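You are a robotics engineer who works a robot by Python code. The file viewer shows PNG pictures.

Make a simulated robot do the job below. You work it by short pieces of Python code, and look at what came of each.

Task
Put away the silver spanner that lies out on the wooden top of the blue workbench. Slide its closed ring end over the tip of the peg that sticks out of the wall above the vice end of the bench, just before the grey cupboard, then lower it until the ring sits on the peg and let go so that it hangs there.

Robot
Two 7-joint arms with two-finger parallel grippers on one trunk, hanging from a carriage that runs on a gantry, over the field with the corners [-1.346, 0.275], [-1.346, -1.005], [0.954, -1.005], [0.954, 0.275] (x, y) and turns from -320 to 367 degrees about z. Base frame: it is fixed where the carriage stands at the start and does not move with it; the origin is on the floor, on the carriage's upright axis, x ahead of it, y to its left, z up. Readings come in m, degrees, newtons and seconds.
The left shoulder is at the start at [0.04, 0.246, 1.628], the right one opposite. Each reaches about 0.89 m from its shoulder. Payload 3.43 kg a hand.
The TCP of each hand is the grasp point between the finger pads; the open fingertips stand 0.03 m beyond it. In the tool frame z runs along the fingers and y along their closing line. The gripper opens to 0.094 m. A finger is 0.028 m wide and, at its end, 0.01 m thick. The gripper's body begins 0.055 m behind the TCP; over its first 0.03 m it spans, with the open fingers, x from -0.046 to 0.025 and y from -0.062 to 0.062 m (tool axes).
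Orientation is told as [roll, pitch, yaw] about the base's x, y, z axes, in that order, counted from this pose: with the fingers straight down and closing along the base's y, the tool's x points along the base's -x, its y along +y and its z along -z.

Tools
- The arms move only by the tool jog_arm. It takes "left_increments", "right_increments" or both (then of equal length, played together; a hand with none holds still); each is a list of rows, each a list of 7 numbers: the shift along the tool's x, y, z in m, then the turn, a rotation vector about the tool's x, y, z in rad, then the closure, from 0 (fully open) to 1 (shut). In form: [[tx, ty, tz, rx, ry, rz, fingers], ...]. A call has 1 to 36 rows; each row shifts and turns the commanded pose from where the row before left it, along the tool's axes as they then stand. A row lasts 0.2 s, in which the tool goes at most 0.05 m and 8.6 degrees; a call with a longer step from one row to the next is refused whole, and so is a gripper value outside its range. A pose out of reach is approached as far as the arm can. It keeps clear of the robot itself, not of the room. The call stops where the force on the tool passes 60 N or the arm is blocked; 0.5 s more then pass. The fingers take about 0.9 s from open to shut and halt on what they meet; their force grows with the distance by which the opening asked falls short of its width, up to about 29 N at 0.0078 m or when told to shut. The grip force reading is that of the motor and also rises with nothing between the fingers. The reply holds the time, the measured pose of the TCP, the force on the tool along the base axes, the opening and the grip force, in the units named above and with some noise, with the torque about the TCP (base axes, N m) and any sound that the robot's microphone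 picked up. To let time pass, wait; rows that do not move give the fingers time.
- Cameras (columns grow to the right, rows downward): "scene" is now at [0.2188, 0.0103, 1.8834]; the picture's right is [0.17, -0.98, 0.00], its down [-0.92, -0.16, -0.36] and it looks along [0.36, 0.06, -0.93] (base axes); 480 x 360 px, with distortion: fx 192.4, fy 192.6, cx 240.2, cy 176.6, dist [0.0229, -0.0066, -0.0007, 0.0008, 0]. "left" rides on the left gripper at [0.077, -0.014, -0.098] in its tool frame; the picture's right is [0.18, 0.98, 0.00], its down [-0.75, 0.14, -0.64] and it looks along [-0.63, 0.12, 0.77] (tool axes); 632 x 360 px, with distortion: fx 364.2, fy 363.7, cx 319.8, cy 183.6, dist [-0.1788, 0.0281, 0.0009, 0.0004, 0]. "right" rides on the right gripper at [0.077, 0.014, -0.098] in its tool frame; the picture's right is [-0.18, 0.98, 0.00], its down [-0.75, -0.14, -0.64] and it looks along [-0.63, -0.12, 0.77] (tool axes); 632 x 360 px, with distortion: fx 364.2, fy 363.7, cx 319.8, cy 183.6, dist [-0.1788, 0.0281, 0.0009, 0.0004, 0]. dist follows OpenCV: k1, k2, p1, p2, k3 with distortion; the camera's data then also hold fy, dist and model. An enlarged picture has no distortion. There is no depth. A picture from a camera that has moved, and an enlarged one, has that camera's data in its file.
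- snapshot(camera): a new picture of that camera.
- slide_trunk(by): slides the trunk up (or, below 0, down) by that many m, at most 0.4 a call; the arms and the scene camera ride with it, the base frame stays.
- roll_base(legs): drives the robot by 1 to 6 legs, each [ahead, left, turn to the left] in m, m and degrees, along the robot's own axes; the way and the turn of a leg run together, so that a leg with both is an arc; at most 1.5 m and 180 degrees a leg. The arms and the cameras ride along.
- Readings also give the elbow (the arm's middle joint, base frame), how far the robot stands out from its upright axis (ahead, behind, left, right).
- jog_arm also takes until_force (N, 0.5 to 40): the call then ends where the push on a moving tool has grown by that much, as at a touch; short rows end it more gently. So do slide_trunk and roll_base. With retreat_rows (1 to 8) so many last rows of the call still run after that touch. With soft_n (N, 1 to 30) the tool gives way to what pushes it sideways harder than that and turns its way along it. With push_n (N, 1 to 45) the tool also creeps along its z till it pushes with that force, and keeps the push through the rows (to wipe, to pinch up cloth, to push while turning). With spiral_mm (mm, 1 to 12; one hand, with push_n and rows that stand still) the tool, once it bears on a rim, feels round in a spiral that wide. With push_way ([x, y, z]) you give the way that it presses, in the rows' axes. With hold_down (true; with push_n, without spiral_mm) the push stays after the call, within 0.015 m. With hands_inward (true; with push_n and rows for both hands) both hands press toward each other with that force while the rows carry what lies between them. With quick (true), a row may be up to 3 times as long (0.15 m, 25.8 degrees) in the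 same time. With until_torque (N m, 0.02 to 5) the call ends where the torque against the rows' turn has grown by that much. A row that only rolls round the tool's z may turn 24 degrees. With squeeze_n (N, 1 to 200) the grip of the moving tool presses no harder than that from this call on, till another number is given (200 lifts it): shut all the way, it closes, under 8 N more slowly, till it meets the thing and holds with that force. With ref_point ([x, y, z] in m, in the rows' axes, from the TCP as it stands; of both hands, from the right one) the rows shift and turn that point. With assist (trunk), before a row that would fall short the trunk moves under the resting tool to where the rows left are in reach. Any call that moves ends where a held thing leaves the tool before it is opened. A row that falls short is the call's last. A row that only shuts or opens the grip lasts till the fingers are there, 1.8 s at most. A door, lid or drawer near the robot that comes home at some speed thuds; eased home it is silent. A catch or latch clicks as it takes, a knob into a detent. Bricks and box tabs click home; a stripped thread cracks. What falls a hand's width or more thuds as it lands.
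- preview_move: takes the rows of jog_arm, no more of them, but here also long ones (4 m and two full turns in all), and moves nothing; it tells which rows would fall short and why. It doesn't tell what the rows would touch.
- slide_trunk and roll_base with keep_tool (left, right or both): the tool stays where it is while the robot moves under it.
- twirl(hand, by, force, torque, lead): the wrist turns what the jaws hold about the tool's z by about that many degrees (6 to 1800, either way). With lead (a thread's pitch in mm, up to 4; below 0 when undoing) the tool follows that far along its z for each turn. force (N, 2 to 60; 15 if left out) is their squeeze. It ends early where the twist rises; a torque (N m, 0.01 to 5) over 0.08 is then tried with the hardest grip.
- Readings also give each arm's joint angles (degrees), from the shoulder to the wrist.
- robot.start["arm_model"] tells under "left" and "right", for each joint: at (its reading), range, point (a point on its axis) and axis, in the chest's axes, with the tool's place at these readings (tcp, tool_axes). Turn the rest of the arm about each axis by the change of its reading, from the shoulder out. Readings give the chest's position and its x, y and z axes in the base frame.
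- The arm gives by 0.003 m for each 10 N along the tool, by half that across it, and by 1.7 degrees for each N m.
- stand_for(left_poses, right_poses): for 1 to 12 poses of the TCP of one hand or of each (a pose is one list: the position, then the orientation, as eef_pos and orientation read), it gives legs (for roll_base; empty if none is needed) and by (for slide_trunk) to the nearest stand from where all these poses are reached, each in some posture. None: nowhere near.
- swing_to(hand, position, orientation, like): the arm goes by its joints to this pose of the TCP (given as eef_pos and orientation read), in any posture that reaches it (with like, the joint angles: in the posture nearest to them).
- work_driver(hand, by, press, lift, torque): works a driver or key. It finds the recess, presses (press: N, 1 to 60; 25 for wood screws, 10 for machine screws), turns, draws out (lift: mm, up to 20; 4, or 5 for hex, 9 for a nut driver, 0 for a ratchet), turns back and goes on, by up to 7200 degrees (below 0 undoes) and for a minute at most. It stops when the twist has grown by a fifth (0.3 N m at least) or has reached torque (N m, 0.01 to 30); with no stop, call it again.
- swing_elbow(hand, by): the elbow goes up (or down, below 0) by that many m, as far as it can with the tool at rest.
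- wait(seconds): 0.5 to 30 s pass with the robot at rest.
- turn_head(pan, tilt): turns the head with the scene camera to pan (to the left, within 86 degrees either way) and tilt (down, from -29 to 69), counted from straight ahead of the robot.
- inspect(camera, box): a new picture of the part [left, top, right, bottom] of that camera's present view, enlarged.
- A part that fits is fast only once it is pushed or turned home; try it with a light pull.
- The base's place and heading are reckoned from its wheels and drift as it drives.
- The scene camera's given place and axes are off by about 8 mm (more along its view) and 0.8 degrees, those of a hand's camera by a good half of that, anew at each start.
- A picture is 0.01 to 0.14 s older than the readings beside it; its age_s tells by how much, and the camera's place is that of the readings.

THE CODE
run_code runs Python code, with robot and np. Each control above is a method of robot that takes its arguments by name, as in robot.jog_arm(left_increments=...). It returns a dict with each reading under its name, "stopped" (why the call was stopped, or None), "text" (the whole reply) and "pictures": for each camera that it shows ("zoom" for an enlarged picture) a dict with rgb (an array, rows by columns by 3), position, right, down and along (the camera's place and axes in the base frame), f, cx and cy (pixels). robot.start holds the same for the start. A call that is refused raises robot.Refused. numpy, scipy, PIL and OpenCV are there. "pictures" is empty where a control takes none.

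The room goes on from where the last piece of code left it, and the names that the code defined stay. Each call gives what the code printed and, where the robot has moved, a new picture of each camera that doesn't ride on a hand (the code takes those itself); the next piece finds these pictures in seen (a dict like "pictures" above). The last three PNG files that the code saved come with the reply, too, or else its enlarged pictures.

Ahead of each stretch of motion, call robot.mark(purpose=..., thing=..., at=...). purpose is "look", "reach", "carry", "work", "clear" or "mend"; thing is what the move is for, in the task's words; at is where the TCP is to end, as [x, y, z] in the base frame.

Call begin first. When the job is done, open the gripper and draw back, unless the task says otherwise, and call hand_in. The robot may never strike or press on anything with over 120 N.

Request:
begin()

```text
The code runs in /workdir/runs/start0.
t: 0.0
left_eef_pos: [0.4507, 0.108, 1.1663]
left_orientation: [-0.1, 0.0, 0.0]
left_wrist_force: [0.8, -0.7, 1.0]
left_wrist_torque: [-0.01, 0.0, -0.01]
left_opening: 0.0942
left_grasp_force: 0.0
left_joint angles: [7.1, -2.6, -18.1, 97.1, -1.0, -104.7, 19.2]
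left_elbow: [0.1136, 0.221, 1.2946]
right_eef_pos: [0.4493, -0.229, 1.1608]
right_orientation: [0.1, 0.0, 0.0]
right_wrist_force: [-0.4, 0.8, 0.8]
right_wrist_torque: [0.02, 0.03, 0.0]
right_opening: 0.0937
right_grasp_force: 0.1
right_joint angles: [4.1, -5.3, 6.0, 100.2, -22.6, -104.9, 16.3]
right_elbow: [0.0956, -0.2186, 1.2933]
trunk travel left (down, up): [-0.781, 0.0]
robot x, y, heading: [0.0018, -0.0014, 0.4]
stands out: [0.5, 0.094, 0.306, 0.309]
chest position: [-0.0004, -0.0001, 1.6279]
chest axes: [[1.0, 0.0, 0.0], [0.0, 1.0, 0.0], [0.0, 0.0, 1.0]]
head pan, tilt: [10.0, 68.8]
at 0 s; pictures: scene
```

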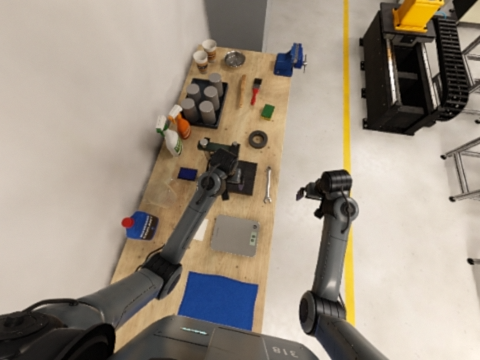

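```python
import json
s=robot.start
print(s.keys())
print({k:v for k,v in s['pictures']['scene'].items() if k!='rgb'})
print(s['arm_model'])
from PIL import Image
def save(p,name,scale=1):
    im=Image.fromarray(np.asarray(p['rgb']).astype('uint8'))
    if scale!=1: im=im.resize((int(im.width*scale),int(im.height*scale)),Image.LANCZOS)
    im.save(name)
def info(p): return {k:v for k,v in p.items() if k!='rgb'}
r=robot.snapshot(camera='scene'); sc0=r['pictures']['scene']; save(sc0,'a.png',3)
r=robot.inspect(camera='scene',box=[238,155,298,215]); z_sp=r['pictures']['zoom']; print(info(z_sp), z_sp['rgb'].shape); save(z_sp,'b.png')
r=robot.inspect(camera='scene',box=[140,0,260,90]); z_pg=r['pictures']['zoom']; print(info(z_pg)); save(z_pg,'c.png')
```

```text
dict_keys(['stopped', 'text', 't', 'left_eef_pos', 'left_orientation', 'left_wrist_force', 'left_wrist_torque', 'left_opening', 'left_grasp_force', 'left_joint angles', 'left_elbow', 'right_eef_pos', 'right_orientation', 'right_wrist_force', 'right_wrist_torque', 'right_opening', 'right_grasp_force', 'right_joint angles', 'right_elbow', 'trunk travel left (down, up)', 'robot x, y, heading', 'stands out', 'chest position', 'chest axes', 'head pan, tilt', 'pictures', 'arm_model'])
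{'position': array([0.2188, 0.0103, 1.8834]), 'right': array([ 0.1734, -0.9849,  0.    ]), 'down': array([-0.9179, -0.1616, -0.3624]), 'along': array([ 0.3569,  0.0628, -0.932 ]), 'f': 192.4, 'cx': 240.2, 'cy': 176.6, 'fy': 192.6, 'dist': array([ 0.0229, -0.0066, -0.0007,  0.0008,  0.    ]), 'model': 'radial', 'age_s': 0.022}
{'left': {'at': [7.14, -2.61, -18.07, 97.07, -1.0, -104.67, 19.22], 'range': [[-66.0, 170.0], [-23.0, 147.0], [-147.0, 147.0], [2.0, 144.0], [-84.0, 84.0], [-115.0, 115.0], [-172.0, 172.0]], 'point': [[0.04, 0.1732, 0.0], [0.04, 0.2462, 0.0], [0.0526, 0.2415, -0.1007], [0.1115, 0.221, -0.3317], [0.3791, 0.133, -0.2903], [0.4505, 0.1081, -0.2705], [0.4505, 0.1081, -0.3255]], 'axis': [[0.0, -1.0, 0.0], [0.9922, 0.0, 0.1243], [-0.1242, 0.0456, 0.9912], [-0.3132, -0.9497, 0.0045], [-0.2391, 0.0834, 0.9674], [-0.3292, -0.9443, 0.0], [0.0, 0.0, 1.0]], 'slides': [False, False, False, False, False, False, False], 'tcp': [0.4505, 0.1081, -0.4605], 'tool_axes': [[-1.0, 0.0, 0.0], [0.0, 1.0, 0.0], [0.0, 0.0, -1.0]]}, 'right': {'at': [4.14, -5.28, 6.01, 100.22, -22.64, -104.89, 16.32], 'range': [[-66.0, 170.0], [-23.0, 147.0], [-147.0, 147.0], [2.0, 144.0], [-84.0, 84.0], [-115.0, 115.0], [-172.0, 172.0]], 'point': [[0.04, -0.1732, 0.0], [0.04, -0.2462, 0.0], [0.0473, -0.2368, -0.1009], [0.0954, -0.2183, -0.3345], [0.376, -0.2497, -0.2976], [0.4485, -0.2284, -0.2775], [0.4485, -0.2284, -0.3325]], 'axis': [[0.0, -1.0, 0.0], [-0.9974, 0.0, -0.0721], [0.0718, 0.092, -0.9932], [-0.0978, -0.9903, -0.0988], [0.2467, 0.0721, -0.9664], [0.2809, -0.9597, 0.0001], [0.0001, -0.0001, -1.0]], 'slides': [False, False, False, False, False, False, False], 'tcp': [0.4485, -0.2285, -0.4675], 'tool_axes': [[-1.0, 0.0001, -0.0001], [0.0001, 1.0, -0.0001], [0.0001, -0.0001, -1.0]]}}
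{'position': array([0.2188, 0.0103, 1.8834]), 'right': array([ 0.1734, -0.9849,  0.    ]), 'down': array([-0.9179, -0.1616, -0.3624]), 'along': array([ 0.3569,  0.0628, -0.932 ]), 'f': 1151.0, 'cx': 74.1, 'cy': 129.0, 'age_s': 0.022} (358, 480, 3)
{'position': array([0.2188, 0.0103, 1.8834]), 'right': array([ 0.1734, -0.9849,  0.    ]), 'down': array([-0.9179, -0.1616, -0.3624]), 'along': array([ 0.3569,  0.0628, -0.932 ]), 'f': 775.6, 'cx': 400.5, 'cy': 701.6, 'age_s': 0.022}
at 0 s; pictures: a.png, b.png, c.png
```

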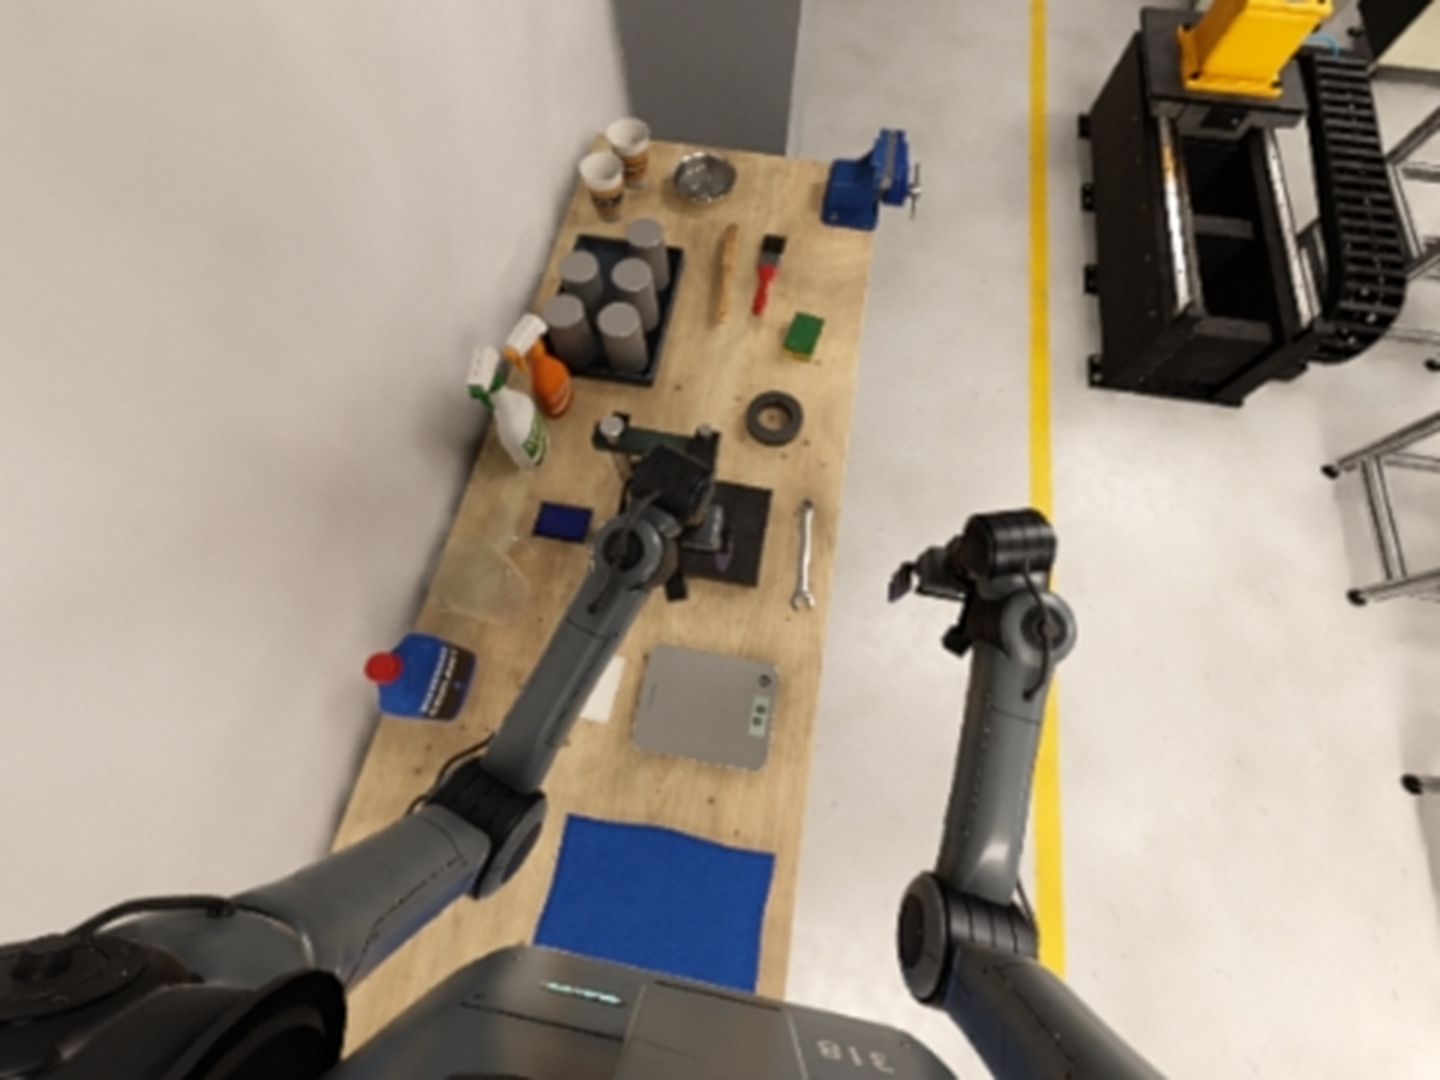

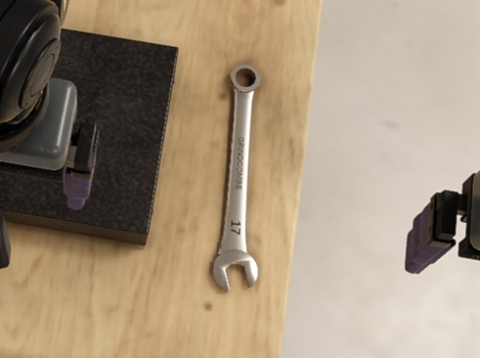

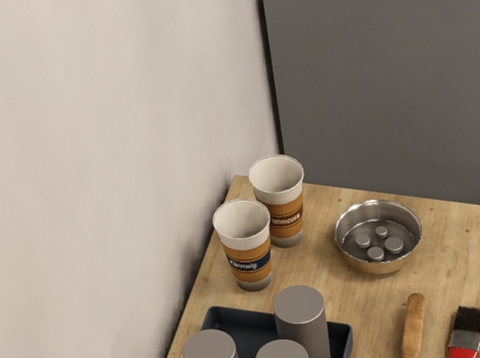

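```python
r=robot.snapshot(camera='left'); L0=r['pictures']['left']; save(L0,'b.png',2); print(info(L0))
r=robot.snapshot(camera='right'); R0=r['pictures']['right']; save(R0,'c.png',2); print(info(R0))
robot.mark(purpose='look',thing='peg in the wall',at=[0.4507,0.108,1.1663])
r=robot.turn_head(pan=25,tilt=35)
print(r['text'])
r=robot.snapshot(camera='scene'); sc1=r['pictures']['scene']; save(sc1,'a.png',3); print(info(sc1))
```

```text
{'position': array([0.3753, 0.0941, 1.2643]), 'right': array([-0.1842,  0.9829,  0.0011]), 'down': array([0.7545, 0.1407, 0.641 ]), 'along': array([ 0.6299,  0.119 , -0.7675]), 'f': 364.2, 'cx': 319.8, 'cy': 183.6, 'fy': 363.7, 'dist': array([-0.1788,  0.0281,  0.0009,  0.0004,  0.    ]), 'model': 'radial', 'age_s': 0.029}
{'position': array([ 0.3711, -0.215 ,  1.259 ]), 'right': array([ 0.1848,  0.9828, -0.0017]), 'down': array([ 0.7536, -0.1406,  0.6421]), 'along': array([ 0.6308, -0.1199, -0.7666]), 'f': 364.2, 'cx': 319.8, 'cy': 183.6, 'fy': 363.7, 'dist': array([-0.1788,  0.0281,  0.0009,  0.0004,  0.    ]), 'model': 'radial', 'age_s': 0.04}
t: 1.4
left_eef_pos: [0.4507, 0.108, 1.1663]
left_orientation: [-0.1, 0.0, 0.0]
left_wrist_force: [-0.4, 0.5, 0.4]
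left_wrist_torque: [-0.04, 0.0, -0.01]
left_opening: 0.0942
left_grasp_force: 0.1
left_joint angles: [7.1, -2.6, -18.1, 97.1, -1.0, -104.7, 19.2]
left_elbow: [0.1136, 0.221, 1.2946]
right_eef_pos: [0.4493, -0.229, 1.1608]
right_orientation: [0.1, 0.0, 0.0]
right_wrist_force: [0.2, 0.3, 0.0]
right_wrist_torque: [0.01, -0.01, -0.04]
right_opening: 0.0937
right_grasp_force: 0.1
right_joint angles: [4.1, -5.3, 6.0, 100.2, -22.6, -104.9, 16.3]
right_elbow: [0.0956, -0.2186, 1.2933]
trunk travel left (down, up): [-0.781, 0.0]
robot x, y, heading: [0.0018, -0.0014, 0.4]
stands out: [0.5, 0.094, 0.306, 0.309]
chest position: [-0.0004, -0.0001, 1.6279]
chest axes: [[1.0, 0.0, 0.0], [0.0, 1.0, 0.0], [0.0, 0.0, 1.0]]
head pan, tilt: [24.9, 35.0]
{'position': array([0.2476, 0.0407, 1.9308]), 'right': array([ 0.4214, -0.9069,  0.    ]), 'down': array([-0.52  , -0.2417, -0.8192]), 'along': array([ 0.7429,  0.3453, -0.5735]), 'f': 192.4, 'cx': 240.2, 'cy': 176.6, 'fy': 192.6, 'dist': array([ 0.0229, -0.0066, -0.0007,  0.0008,  0.    ]), 'model': 'radial', 'age_s': 0.039}
at 1 s; pictures: scene, b.png, c.png, a.png
```

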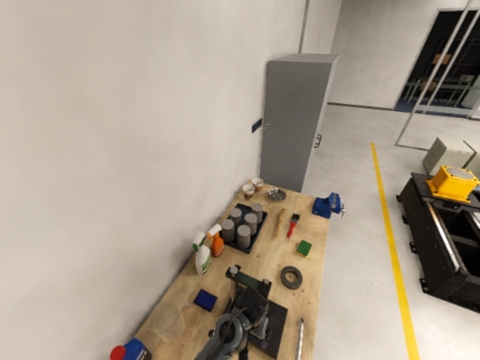

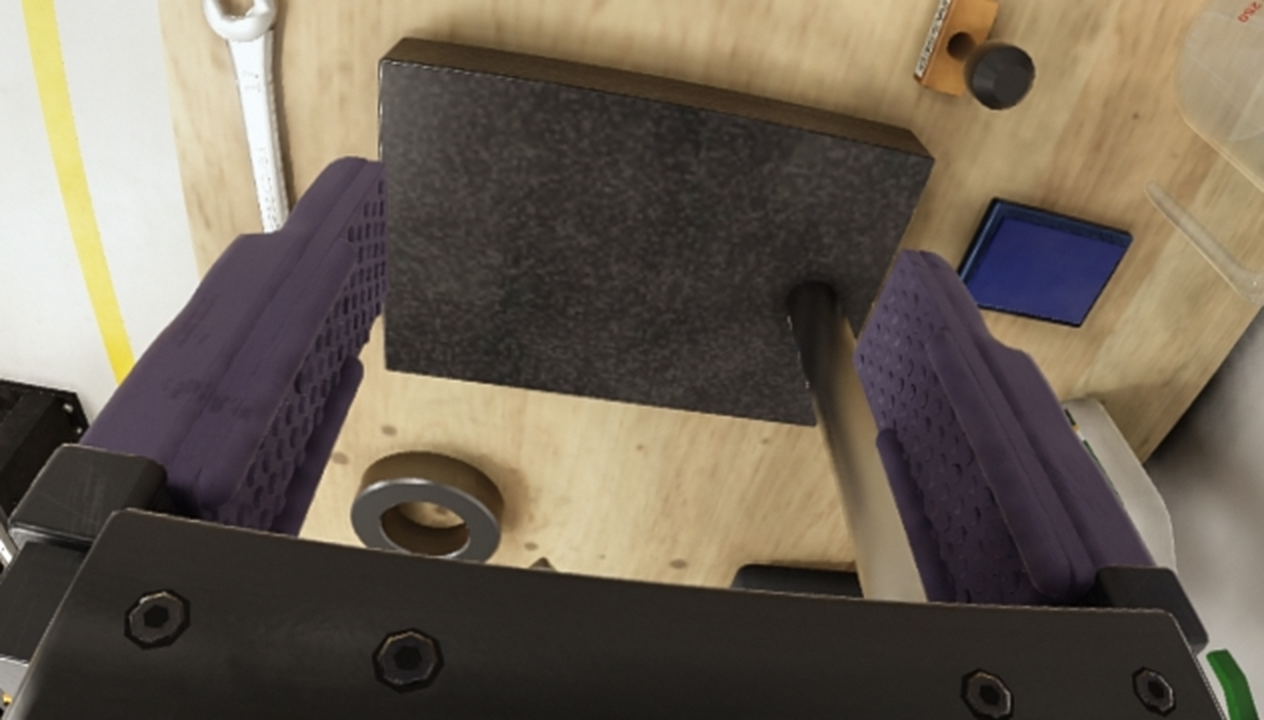

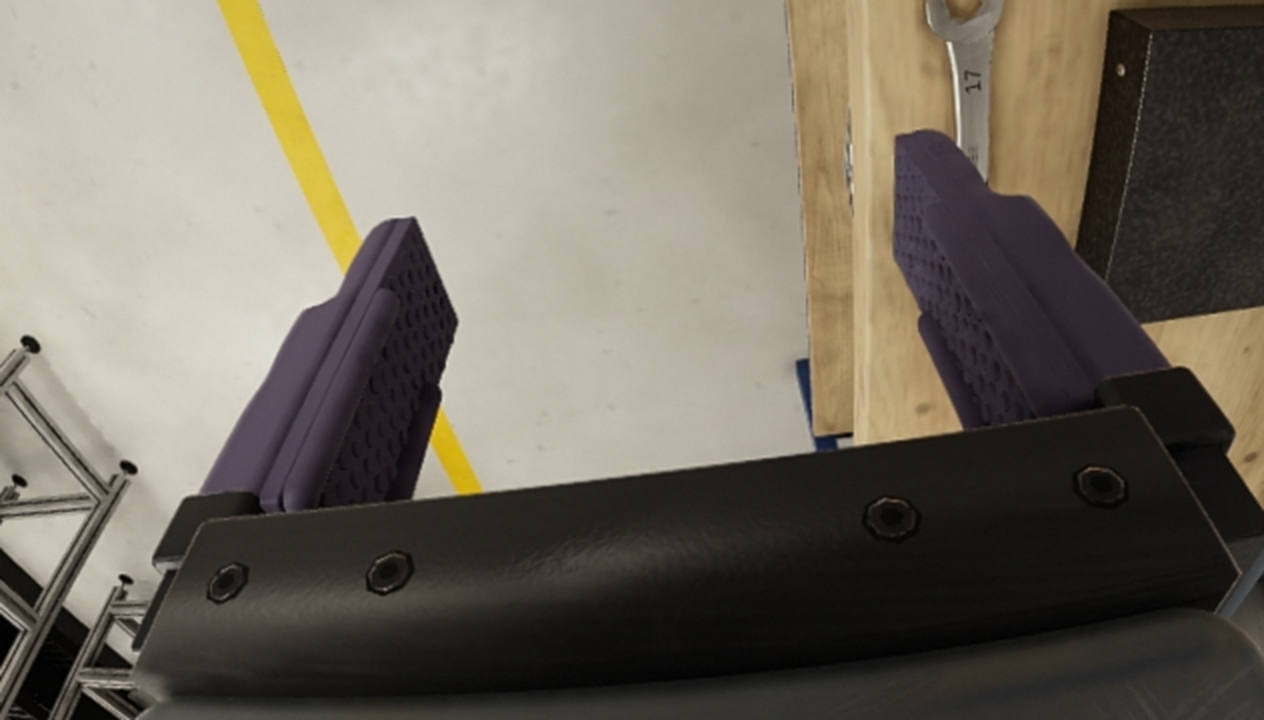

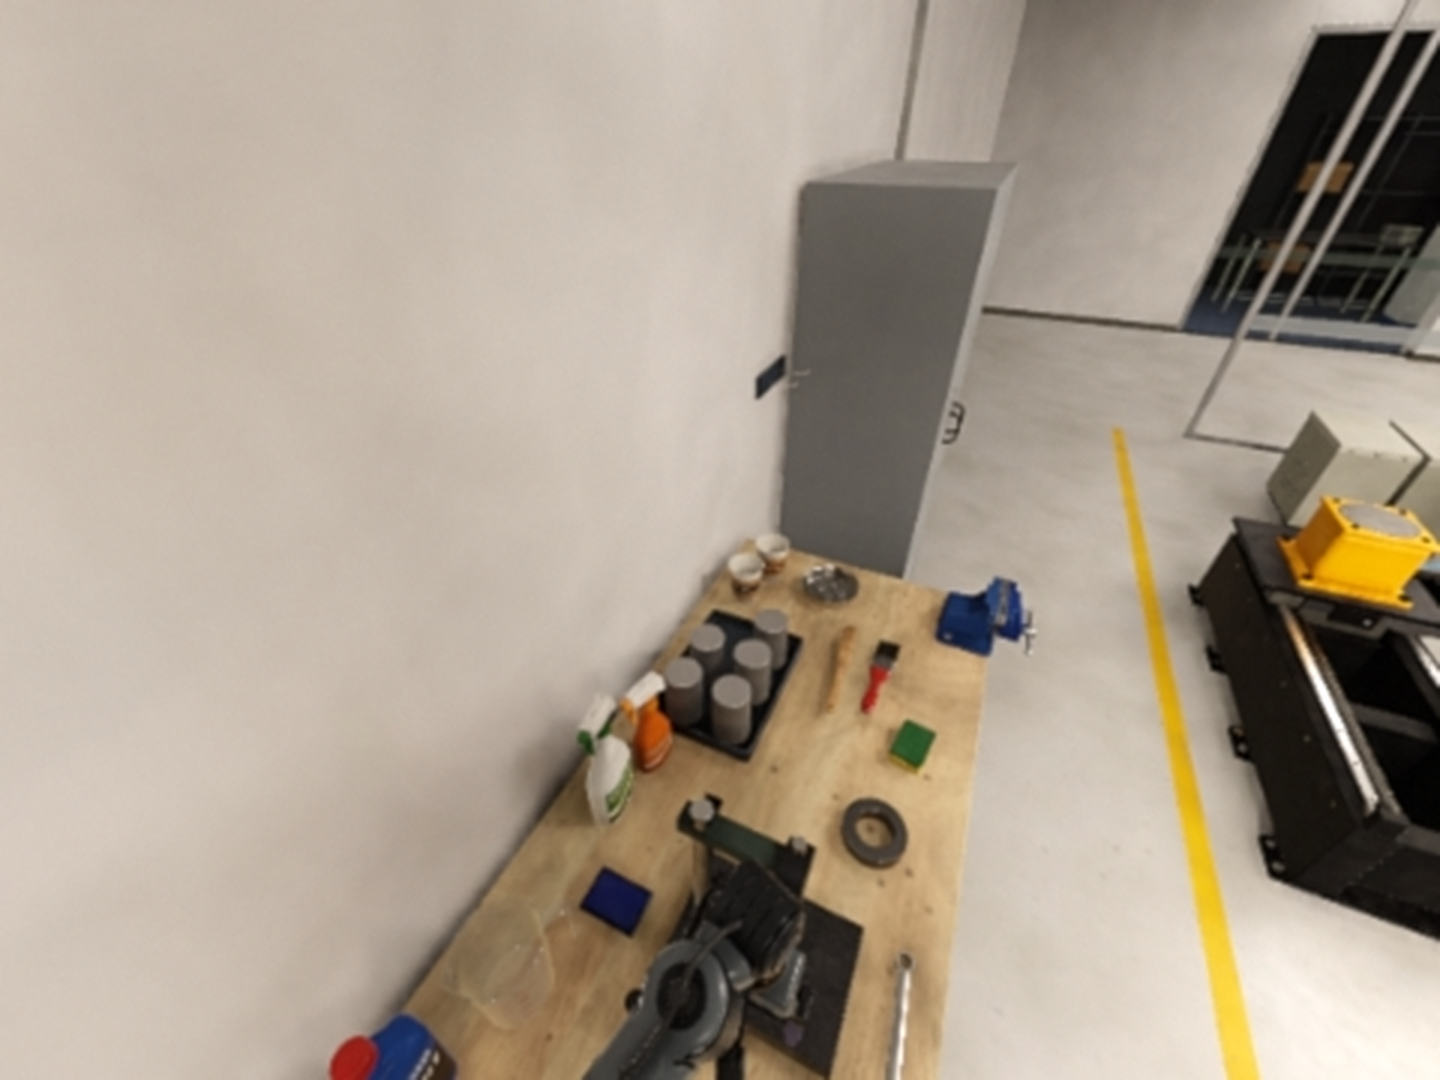

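```python
r=robot.inspect(camera='scene',box=[240,110,280,140]); z_pg1=r['pictures']['zoom']; print(info(z_pg1),z_pg1['rgb'].shape); save(z_pg1,'a.png',2)
r=robot.inspect(camera='scene',box=[200,250,330,360]); z_st=r['pictures']['zoom']; print(info(z_st)); save(z_st,'b.png',2)
r=robot.inspect(camera='scene',box=[275,305,335,360]); z_sp1=r['pictures']['zoom']; print(info(z_sp1)); save(z_sp1,'c.png',2)
```

```text
{'position': array([0.2476, 0.0407, 1.9308]), 'right': array([ 0.4214, -0.9069,  0.    ]), 'down': array([-0.52  , -0.2417, -0.8192]), 'along': array([ 0.7429,  0.3453, -0.5735]), 'f': 2310.8, 'cx': 2.9, 'cy': 796.1, 'age_s': 0.039} (358, 480, 3)
{'position': array([0.2476, 0.0407, 1.9308]), 'right': array([ 0.4214, -0.9069,  0.    ]), 'down': array([-0.52  , -0.2417, -0.8192]), 'along': array([ 0.7429,  0.3453, -0.5735]), 'f': 638.7, 'cx': 158.6, 'cy': -241.9, 'age_s': 0.039}
{'position': array([0.2476, 0.0407, 1.9308]), 'right': array([ 0.4214, -0.9069,  0.    ]), 'down': array([-0.52  , -0.2417, -0.8192]), 'along': array([ 0.7429,  0.3453, -0.5735]), 'f': 1278.4, 'cx': -184.5, 'cy': -842.3, 'age_s': 0.039}
at 1 s; pictures: a.png, b.png, c.png
```

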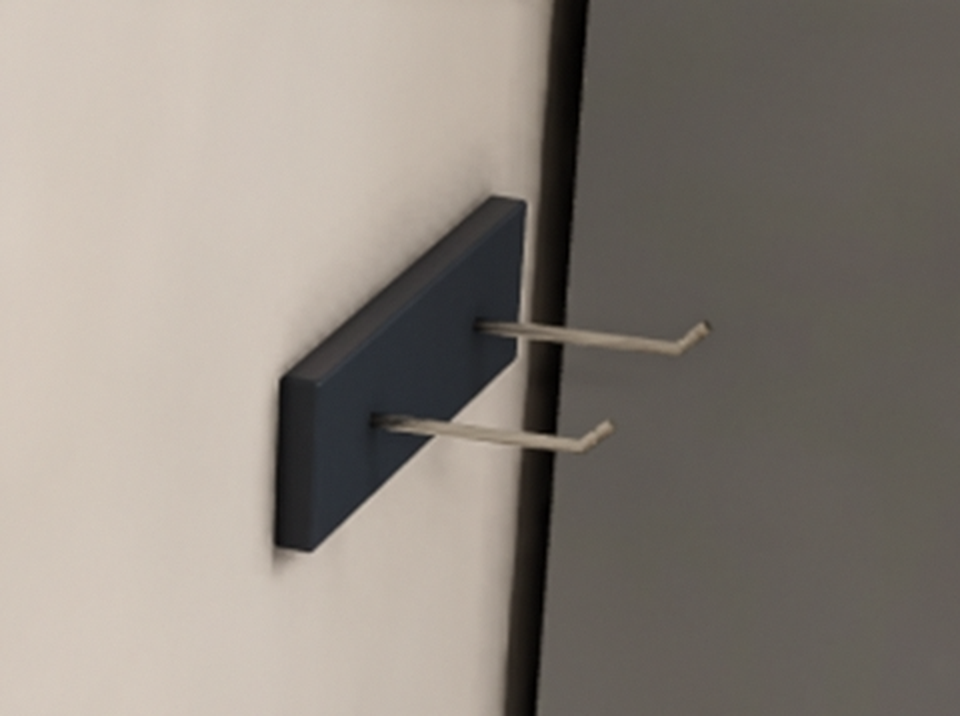

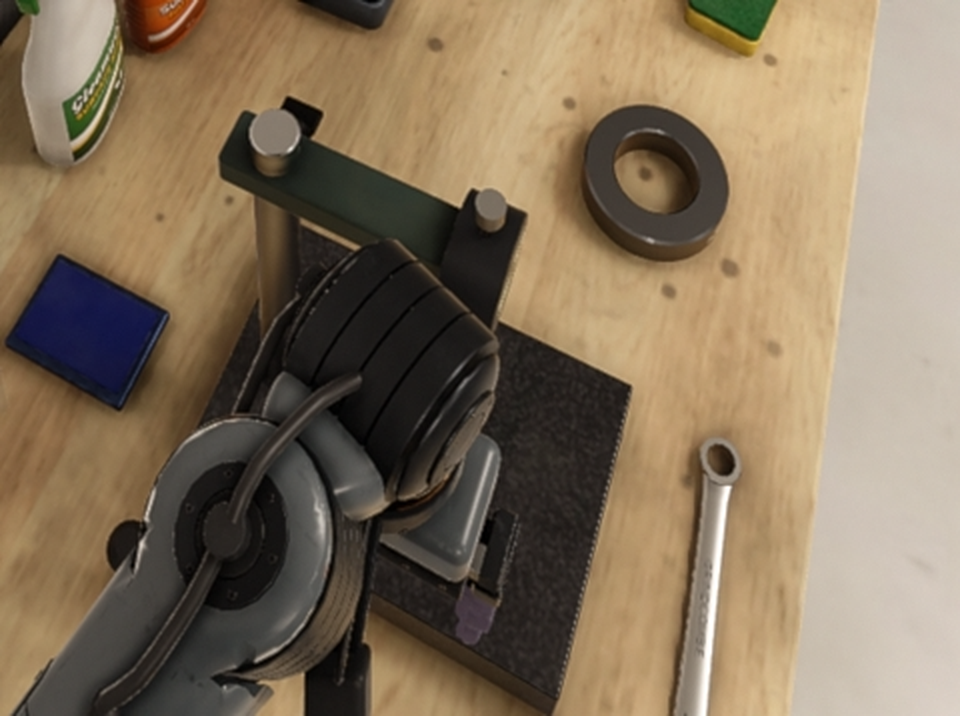

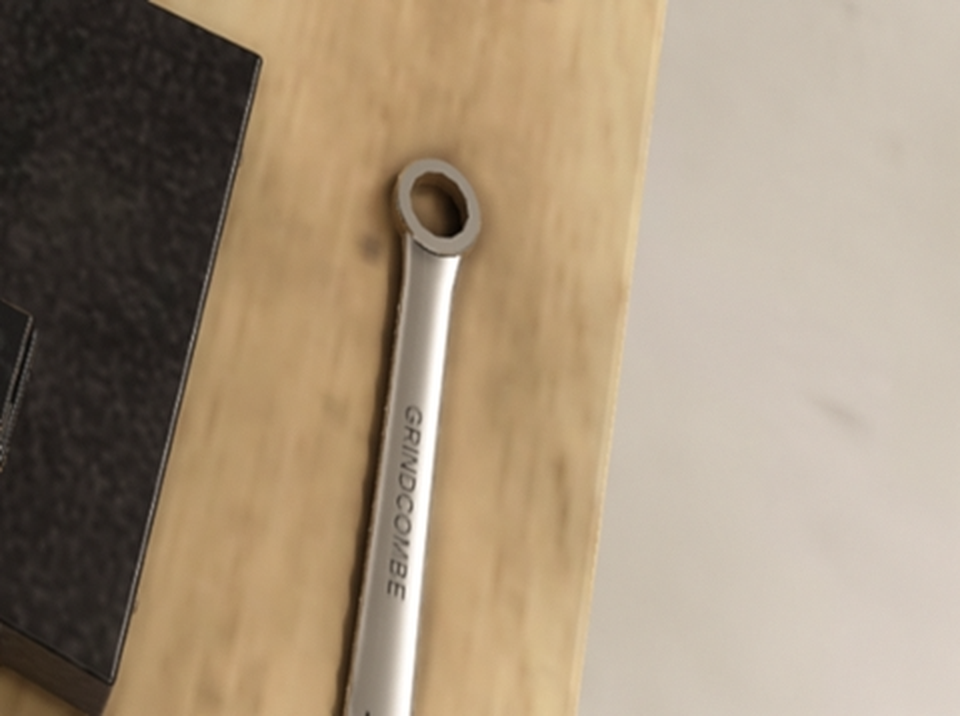

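```python
import cv2
from scipy.spatial.transform import Rotation as Rot
def ray(p,u,v):
    fy=p.get('fy',p['f'])
    if p.get('dist') is not None:
        K=np.array([[p['f'],0,p['cx']],[0,fy,p['cy']],[0,0,1]])
        x,y=cv2.undistortPointsIter(np.array([[[u,v]]],float),K,np.array(p['dist'],float),None,None,(3,100,1e-9))[0,0]
    else:
        x,y=(u-p['cx'])/p['f'],(v-p['cy'])/fy
    d=x*np.array(p['right'])+y*np.array(p['down'])+np.array(p['along'])
    return np.array(p['position']),d/np.linalg.norm(d)
def proj(p,X):
    d=np.array(X)-np.array(p['position'])
    x,y,z=d@p['right'],d@p['down'],d@p['along']
    x/=z;y/=z
    if p.get('dist') is not None:
        k1,k2,p1,p2,k3=p['dist']; r2=x*x+y*y; f=1+k1*r2+k2*r2*r2+k3*r2**3
        x,y=x*f+2*p1*x*y+p2*(r2+2*x*x), y*f+p1*(r2+2*y*y)+2*p2*x*y
    return np.array([p['cx']+p['f']*x,p['cy']+p.get('fy',p['f'])*y])
def tri(rays):
    A=np.zeros((3,3));b=np.zeros(3)
    for o,d in rays:
        M=np.eye(3)-np.outer(d,d);A+=M;b+=M@o
    X=np.linalg.solve(A,b)
    return X,[round(float(np.linalg.norm(np.cross(X-o,d))),4) for o,d in rays]
def onplane(ry,ax,val):
    o,d=ry; return o+d*(val-o[ax])/d[ax]
np.set_printoptions(precision=4,suppress=True)
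# '17' mark
print('17',tri([ray(z_sp,235,227),ray(L0,253/2,82/2),ray(R0,974/2,82/2)]))
print('17 hands',tri([ray(L0,253/2,82/2),ray(R0,974/2,82/2)]))
# plate near right top corner
print('plate',tri([ray(z_sp,147,234),ray(L0,383/2,60/2),ray(R0,1153/2,31/2)]))
print('plate hands',tri([ray(L0,383/2,60/2),ray(R0,1153/2,31/2)]))
print('plate bottom',tri([ray(L0,403/2,39/2),ray(R0,1114/2,10/2)]))
print('knot',tri([ray(L0,341/2,458/2),ray(z_st,730/2,268/2)]),tri([ray(L0,388/2,430/2),ray(z_st,669/2,291/2)]))
r=robot.inspect(camera='left',box=[70,0,230,120]); zl=r['pictures']['zoom']; save(zl,'a.png',2); print(info(zl),zl['rgb'].shape)
r=robot.inspect(camera='right',box=[440,0,600,120]); zr=r['pictures']['zoom']; save(zr,'b.png',2); print(info(zr))
```

```text
17 (array([ 0.5126, -0.0763,  0.9187]), [0.0095, 0.0008, 0.0088])
17 hands (array([ 0.5077, -0.0751,  0.9187]), [0.004, 0.004])
plate (array([ 0.484 , -0.0009,  0.9487]), [0.01, 0.0018, 0.0087])
plate hands (array([0.4794, 0.0007, 0.9472]), [0.0038, 0.0038])
plate bottom (array([0.4792, 0.0001, 0.9129]), [0.0041, 0.0041])
knot (array([ 0.8038, -0.0506,  0.9021]), [0.0042, 0.0042]) (array([ 0.7691, -0.0128,  0.8992]), [0.0048, 0.0048])
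{'position': array([0.3753, 0.0941, 1.2643]), 'right': array([-0.1842,  0.9829,  0.0011]), 'down': array([0.7545, 0.1407, 0.641 ]), 'along': array([ 0.6299,  0.119 , -0.7675]), 'f': 851.4, 'cx': 768.3, 'cy': 508.9, 'age_s': 0.045} (357, 632, 3)
{'position': array([ 0.3711, -0.215 ,  1.259 ]), 'right': array([ 0.1848,  0.9828, -0.0017]), 'down': array([ 0.7536, -0.1406,  0.6421]), 'along': array([ 0.6308, -0.12  , -0.7666]), 'f': 815.1, 'cx': -204.9, 'cy': 503.7, 'age_s': 0.023}
at 1 s; pictures: a.png, b.png
```

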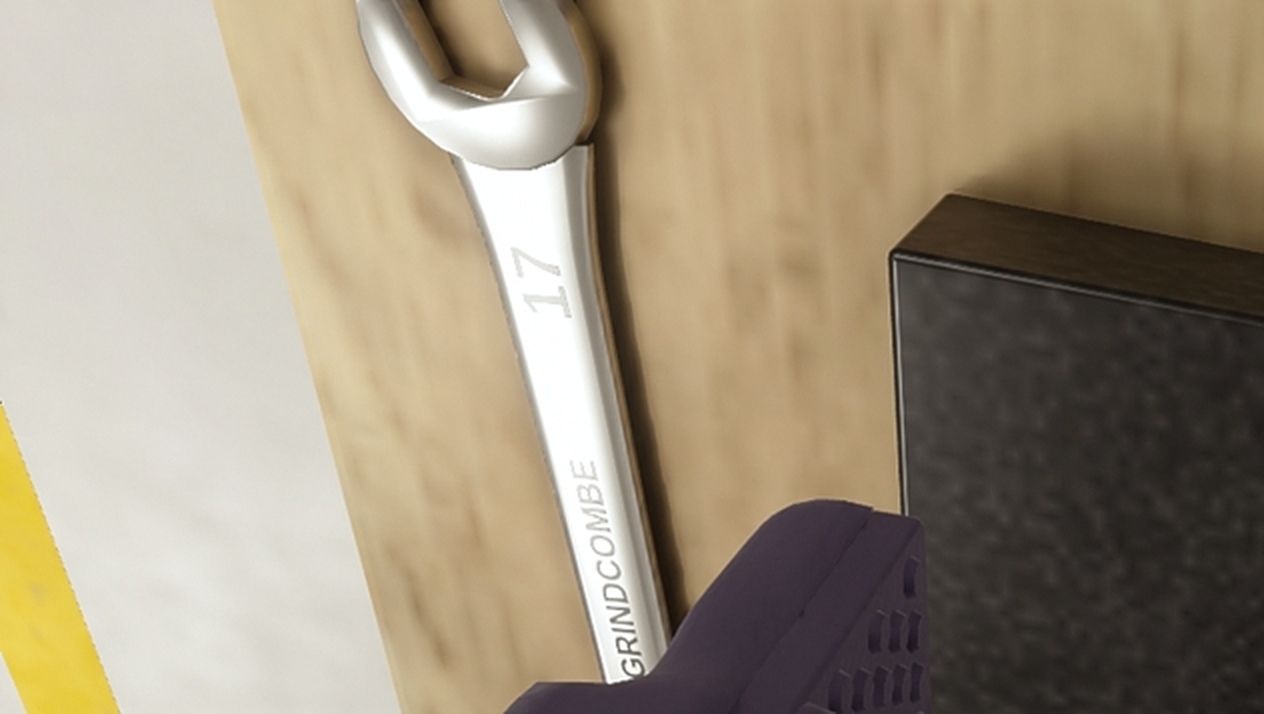

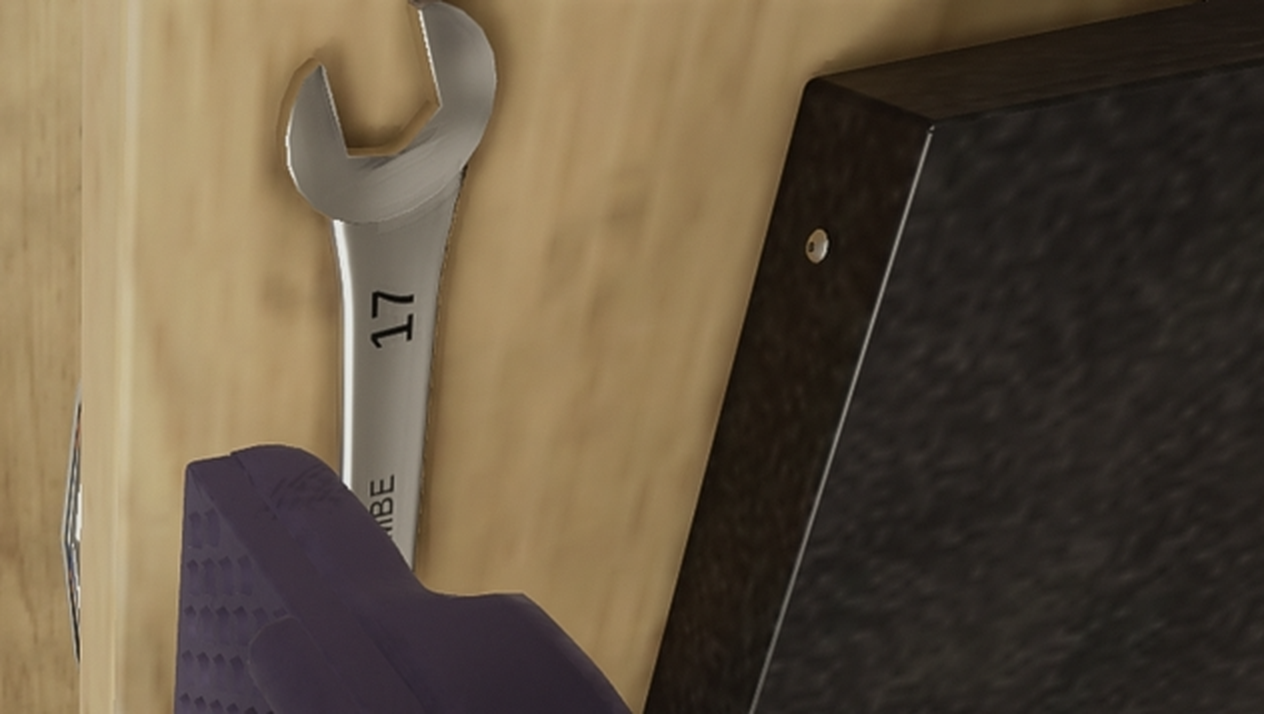

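```python
zt=0.912
print('ring',onplane(ray(z_sp,245,77),2,zt+.009),onplane(ray(z_sp1,439/2,206/2),2,zt+.009))
print('17',onplane(ray(z_sp,235,227),2,zt+.006),onplane(ray(zl,543/2,284/2),2,zt+.006),onplane(ray(zr,392/2,318/2),2,zt+.006))
print('E',onplane(ray(z_sp,239,188),2,zt+.006),onplane(ray(zl,585/2,467/2),2,zt+.006),onplane(ray(zr,383/2,484/2),2,zt+.006),onplane(ray(z_sp1,396/2,591/2),2,zt+.006))
print('G',onplane(ray(z_sp,241,139),2,zt+.006),onplane(ray(zl,632/2,668/2),2,zt+.006),onplane(ray(z_sp1,414/2,414/2),2,zt+.006))
print('tips',onplane(ray(z_sp,228,291),2,zt+.006),onplane(ray(zr,420/2,4/2),2,zt+.006))
print('width',onplane(ray(zl,559/2,500/2),2,zt+.005),onplane(ray(zl,634/2,500/2),2,zt+.005))
print('ring width',onplane(ray(z_sp1,398/2,195/2),2,zt+.009),onplane(ray(z_sp1,481/2,217/2),2,zt+.009),onplane(ray(z_sp1,410/2,198/2),2,zt+.009),onplane(ray(z_sp1,469/2,214/2),2,zt+.009))
for n,(u,v) in dict(farleft=(600,136),nearleft=(335,845),farright=(880,165),nearright=(785,990)).items():
    print(n,onplane(ray(sc0,u/3,v/3),2,zt))
print('bench far left', onplane(ray(z_pg,235,176),2,zt))
# wall guess
for wy in (0.56,0.58,0.6,0.62):
    print(wy,onplane(ray(z_pg1,378/2,421/2),1,wy-0.015),onplane(ray(z_pg1,481/2,326/2),1,wy-0.015),'cup',onplane(ray(z_pg1,565/2,350/2),1,wy-0.015))
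print('stand top',tri([ray(sc0,611/3,427/3),ray(sc1,701/3,810/3)]))
print('column base',onplane(ray(L0,812/2,303/2),2,0.947))
o,d=ray(z_st,275/2,132/2)
for z in (1.1,1.15,1.2,1.25): print(onplane((o,d),2,z),onplane(ray(z_st,490/2,203/2),2,z))
```

```text
ring [ 0.6646 -0.0697  0.921 ] [ 0.6685 -0.0621  0.921 ]
17 [ 0.5226 -0.0786  0.918 ] [ 0.512  -0.0767  0.918 ] [ 0.5034 -0.0762  0.918 ]
E [ 0.5587 -0.0776  0.918 ] [ 0.5488 -0.0748  0.918 ] [ 0.5388 -0.0738  0.918 ] [ 0.5634 -0.0691  0.918 ]
G [ 0.605  -0.0738  0.918 ] [ 0.5957 -0.0722  0.918 ] [ 0.6095 -0.0656  0.918 ]
tips [ 0.4652 -0.0797  0.918 ] [ 0.4477 -0.0781  0.918 ]
width [ 0.5579 -0.0819  0.917 ] [ 0.5549 -0.0663  0.917 ]
ring width [ 0.6659 -0.049   0.921 ] [ 0.6713 -0.0754  0.921 ] [ 0.6667 -0.0528  0.921 ] [ 0.6704 -0.0716  0.921 ]
farleft [1.5464 0.5412 0.912 ]
nearleft [0.0006 0.5502 0.912 ]
farright [ 1.5642 -0.1343  0.912 ]
nearright [-0.0585 -0.1275  0.912 ]
bench far left [1.5518 0.5516 0.912 ]
0.56 [1.6215 0.545  1.3775] [1.7191 0.545  1.3777] cup [1.8143 0.545  1.3379]
0.58 [1.676  0.565  1.3556] [1.7775 0.565  1.3558] cup [1.8764 0.565  1.3144]
0.6 [1.7305 0.585  1.3336] [1.8358 0.585  1.3338] cup [1.9386 0.585  1.2909]
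0.62 [1.785  0.605  1.3117] [1.8942 0.605  1.3119] cup [2.0007 0.605  1.2674]
stand top (array([0.6555, 0.2611, 1.1042]), [0.0011, 0.0011])
column base [0.5748 0.2256 0.947 ]
[0.6579 0.2627 1.1   ] [0.6739 0.1166 1.1   ]
[0.6332 0.2493 1.15  ] [0.6483 0.1121 1.15  ]
[0.6085 0.236  1.2   ] [0.6226 0.1075 1.2   ]
[0.5838 0.2226 1.25  ] [0.597  0.1029 1.25  ]
at 1 s; pictures: none, as the robot has not moved
```

```python
from scipy.optimize import least_squares
AM=robot.start['arm_model']
def fk(q,side='left'):
    m=AM[side]; R=np.eye(3); t=np.zeros(3); pts=[]
    for i in range(7):
        p=np.array(m['point'][i]); a=np.array(m['axis'][i]); a=a/np.linalg.norm(a)
        pts.append(R@p+t)
        Ri=Rot.from_rotvec(a*np.radians(q[i]-m['at'][i])).as_matrix()
        t=R@(p-Ri@p)+t; R=R@Ri
    return R@np.array(m['tcp'])+t, R@np.array(m['tool_axes']).T, np.array(pts)
def Rz(d): return Rot.from_euler('z',d,degrees=True).as_matrix()
def Rx(d): return Rot.from_euler('x',d,degrees=True).as_matrix()
def Ry(d): return Rot.from_euler('y',d,degrees=True).as_matrix()
R0t=np.diag([-1.,1,-1])
def o2R(o): return Rot.from_euler('xyz',o,degrees=True).as_matrix()@R0t
def R2o(R): return Rot.from_matrix(R@R0t.T).as_euler('xyz',degrees=True)
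def ik(P,R,base,q0,side='left',w=0.002):
    c=np.array([base[0],base[1],base[3] if len(base)>3 else 1.628]); B=Rz(base[2])
    p=B.T@(np.array(P)-c); Rr=B.T@R
    rg=np.array(AM[side]['range']); mid=rg.mean(1); h=(rg[:,1]-rg[:,0])/2
    def f(q):
        a,b,_=fk(q,side)
        return np.r_[a-p,0.3*Rot.from_matrix(b@Rr.T).as_rotvec(),w*((q-mid)/h)**3]
    s=least_squares(f,np.clip(q0,rg[:,0]+1,rg[:,1]-1),bounds=(rg[:,0],rg[:,1]),x_scale=50)
    a,b,pts=fk(s.x,side)
    return s.x,np.linalg.norm(f(s.x)[:6]),(B@pts.T).T+c
Rh=np.array([[0,0,-1.],[-1,0,0],[0,1,0]]).T
print(R2o(Rh),R2o(Rx(-22)@Rh))
q0=np.array(AM['left']['at'])
rng=np.random.default_rng(0)
for base in ([0.95,0.1,-45],[0.95,0.0,-45],[0.95,-0.1,-45],[0.95,0,-30],[0.95,0.1,-60],[0.95,0,-60]):
  for P,R in (([1.66,0.43,1.32],Rx(-22)@Rh),([1.66,0.5,1.28],Rh)):
    sols=[]
    for k in range(8):
        q,e,pts=ik(P,R,base,q0 if k==0 else q0+rng.normal(0,60,7))
        if e<0.003 and not any(np.abs(q-s).max()<10 for s in sols):
            sols.append(q); print(base,P,np.round(q),round(e,4),'elbow',pts[3])
print(robot.stand_for(left_poses=[[1.66,0.43,1.32,*R2o(Rx(-22)@Rh)],[1.66,0.5,1.28,*R2o(Rh)]])['text'])
print(robot.stand_for(right_poses=[[1.66,0.43,1.32,*R2o(Rx(-22)@Rh)],[1.66,0.5,1.28,*R2o(Rh)]])['text'])
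```

```text
solution.py:74: UserWarning: Gimbal lock detected. Setting third angle to zero since it is not possible to uniquely determine all angles.
[ 90. -90.   0.] [  0. -68.  90.]
[0.95, 0.1, -45] [1.66, 0.43, 1.32] [ 64.   1.  91.  80.  46.  32. -38.] 0.0 elbow [1.3939 0.0567 1.4809]
[0.95, 0.1, -45] [1.66, 0.5, 1.28] [ 48.  11.  89.  61.  44.  46. -23.] 0.0 elbow [1.3906 0.1388 1.4099]
[0.95, 0.0, -45] [1.66, 0.43, 1.32] [ -26.   60.   18.   81.   12. -110.  101.] 0.0 elbow [1.3345 0.3875 1.4725]
[0.95, 0.0, -45] [1.66, 0.43, 1.32] [ 59.  12.  91.  77.  45.  23. -40.] 0.0 elbow [1.4196 0.0174 1.461 ]
[0.95, 0.0, -45] [1.66, 0.5, 1.28] [  -6.   66.  -30.   54.   41. -104.   92.] 0.0 elbow [1.3752 0.3518 1.4741]
[0.95, 0.0, -45] [1.66, 0.5, 1.28] [  38.   61.  -65.   23.  -82.  -78. -158.] 0.0001 elbow [1.4415 0.2552 1.4858]
[0.95, 0.0, -45] [1.66, 0.5, 1.28] [ 42.  22.  90.  53.  43.  40. -21.] 0.0 elbow [1.4053 0.1116 1.403 ]
[0.95, -0.1, -45] [1.66, 0.43, 1.32] [-29.  60.  19.  69.  44. -98.  71.] 0.0 elbow [1.3273 0.2935 1.4736]
[0.95, -0.1, -45] [1.66, 0.43, 1.32] [ 147.  122. -144.   73.  -14.  -98.  116.] 0.0 elbow [1.3127 0.3039 1.4748]
[0.95, -0.1, -45] [1.66, 0.43, 1.32] [  79.   81. -120.   53.  -84.  -40. -150.] 0.0001 elbow [1.4392 0.2261 1.5967]
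[0.95, -0.1, -45] [1.66, 0.5, 1.28] [ -4.  58. -17.  32.  45. -81.  82.] 0.0 elbow [1.3658 0.2335 1.441 ]
[0.95, -0.1, -45] [1.66, 0.5, 1.28] [ 37.  37.  96.  36.  39.  41. -20.] 0.0 elbow [1.4193 0.1037 1.4251]
[0.95, 0, -30] [1.66, 0.43, 1.32] [  24.   60.  -33.   71.   15. -111.   99.] 0.0 elbow [1.3361 0.3904 1.4706]
[0.95, 0, -30] [1.66, 0.5, 1.28] [ 38.  49. -72.  32.  53. -99.  76.] 0.0 elbow [1.3633 0.3162 1.4401]
[0.95, 0, -30] [1.66, 0.5, 1.28] [ 53.  14.  85.  41.  40.  54. -25.] 0.0 elbow [1.3888 0.1604 1.439 ]
[0.95, 0.1, -60] [1.66, 0.43, 1.32] [ -66.  122.  -19.   82.  -71.    7. -110.] 0.0001 elbow [1.5208 0.1894 1.6704]
[0.95, 0.1, -60] [1.66, 0.43, 1.32] [ 58.  15.  98.  87.  45.  22. -41.] 0.0 elbow [1.4203 0.0158 1.4556]
[0.95, 0.1, -60] [1.66, 0.5, 1.28] [ -45.   61.    9.   70.   28. -114.  106.] 0.0 elbow [1.3979 0.4163 1.4948]
[0.95, 0, -60] [1.66, 0.43, 1.32] [ -48.   43.   54.   85.  -14. -106.  118.] 0.0 elbow [1.3201 0.352  1.4619]
[0.95, 0, -60] [1.66, 0.43, 1.32] [ -49.  106.  -29.   74.  -73.   -7. -122.] 0.0 elbow [1.508  0.1847 1.6604]
[0.95, 0, -60] [1.66, 0.5, 1.28] [-38.  56.   5.  50.  59. -98.  77.] 0.0 elbow [1.383  0.3088 1.4628]
[0.95, 0, -60] [1.66, 0.5, 1.28] [ 26.  32. 101.  55.  48.  29. -14.] 0.0 elbow [1.4169 0.0921 1.3807]
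[0.95, 0, -60] [1.66, 0.5, 1.28] [  28.   70. -107.   32.  -82.  -26. -134.] 0.0 elbow [1.4793 0.1911 1.4955]
legs: [[0.9539, 0.075, 0.0], [0.0, 0.0, -30.0]]
by: -0.2
legs: [[0.9539, 0.225, 0.0], [0.0, 0.0, 60.0]]
by: -0.1
at 1 s; pictures: scene
```

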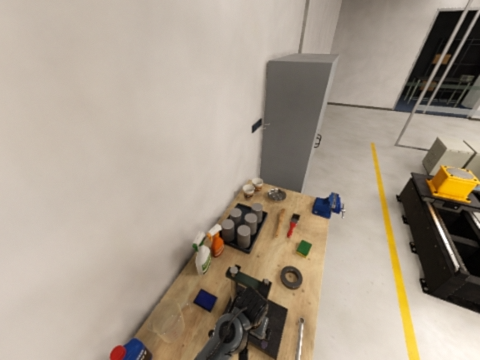

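```python
def brief(r,side='left'):
    print('t',r['t'],'stopped',r['stopped'])
    for k in ('eef_pos','orientation','wrist_force','wrist_torque','opening','grasp_force','joint angles','elbow'):
        print(' ',k,r.get(side+'_'+k))
    print('  base',r['robot x, y, heading'],r['chest position'])
robot.mark(purpose='reach',thing='silver spanner',at=[0.575,-0.073,0.944])
r=robot.roll_base(legs=[[0.02,-0.14,0],[0.13,-0.08,0]]); last=r
print(r['text'])
sc2=robot.snapshot(camera='scene')['pictures']['scene']
u,v=proj(sc2,[1.70,0.53,1.365]); print(u,v)
z_pg2=robot.inspect(camera='scene',box=[int(u-22),int(v-16),int(u+22),int(v+17)])['pictures']['zoom']; save(z_pg2,'a.png',2); print(info(z_pg2))
L1=robot.snapshot(camera='left')['pictures']['left']; save(L1,'b.png',2)
```

```text
t: 3.9
left_eef_pos: [0.5955, -0.1077, 1.1673]
left_orientation: [-0.1, 0.0, 0.0]
left_wrist_force: [0.3, -0.6, -0.3]
left_wrist_torque: [0.01, 0.0, 0.0]
left_opening: 0.0942
left_grasp_force: 0.0
left_joint angles: [7.1, -2.6, -18.1, 97.1, -1.0, -104.7, 19.2]
left_elbow: [0.2597, 0.0047, 1.2985]
right_eef_pos: [0.5954, -0.4442, 1.1595]
right_orientation: [0.1, 0.0, 0.0]
right_wrist_force: [0.3, -0.5, -0.2]
right_wrist_torque: [-0.03, -0.03, 0.03]
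right_opening: 0.0937
right_grasp_force: 0.0
right_joint angles: [4.1, -5.3, 6.0, 100.2, -22.6, -104.9, 16.3]
right_elbow: [0.2402, -0.4369, 1.2943]
trunk travel left (down, up): [-0.781, 0.0]
robot x, y, heading: [0.1458, -0.2167, -0.3]
stands out: [0.5, 0.094, 0.306, 0.309]
chest position: [0.1476, -0.2171, 1.6284]
chest axes: [[1.0, 0.0006, 0.0001], [-0.0006, 1.0, 0.0], [-0.0001, 0.0, 1.0]]
head pan, tilt: [24.9, 35.0]
229.0807780102846 128.2022335450546
{'position': array([ 0.3939, -0.1759,  1.9309]), 'right': array([ 0.422 , -0.9066,  0.0001]), 'down': array([-0.5197, -0.242 , -0.8194]), 'along': array([ 0.7428,  0.3458, -0.5733]), 'f': 2100.4, 'cx': 362.1, 'cy': 702.4, 'age_s': 0.026}
at 4 s; pictures: scene, a.png, b.png
```

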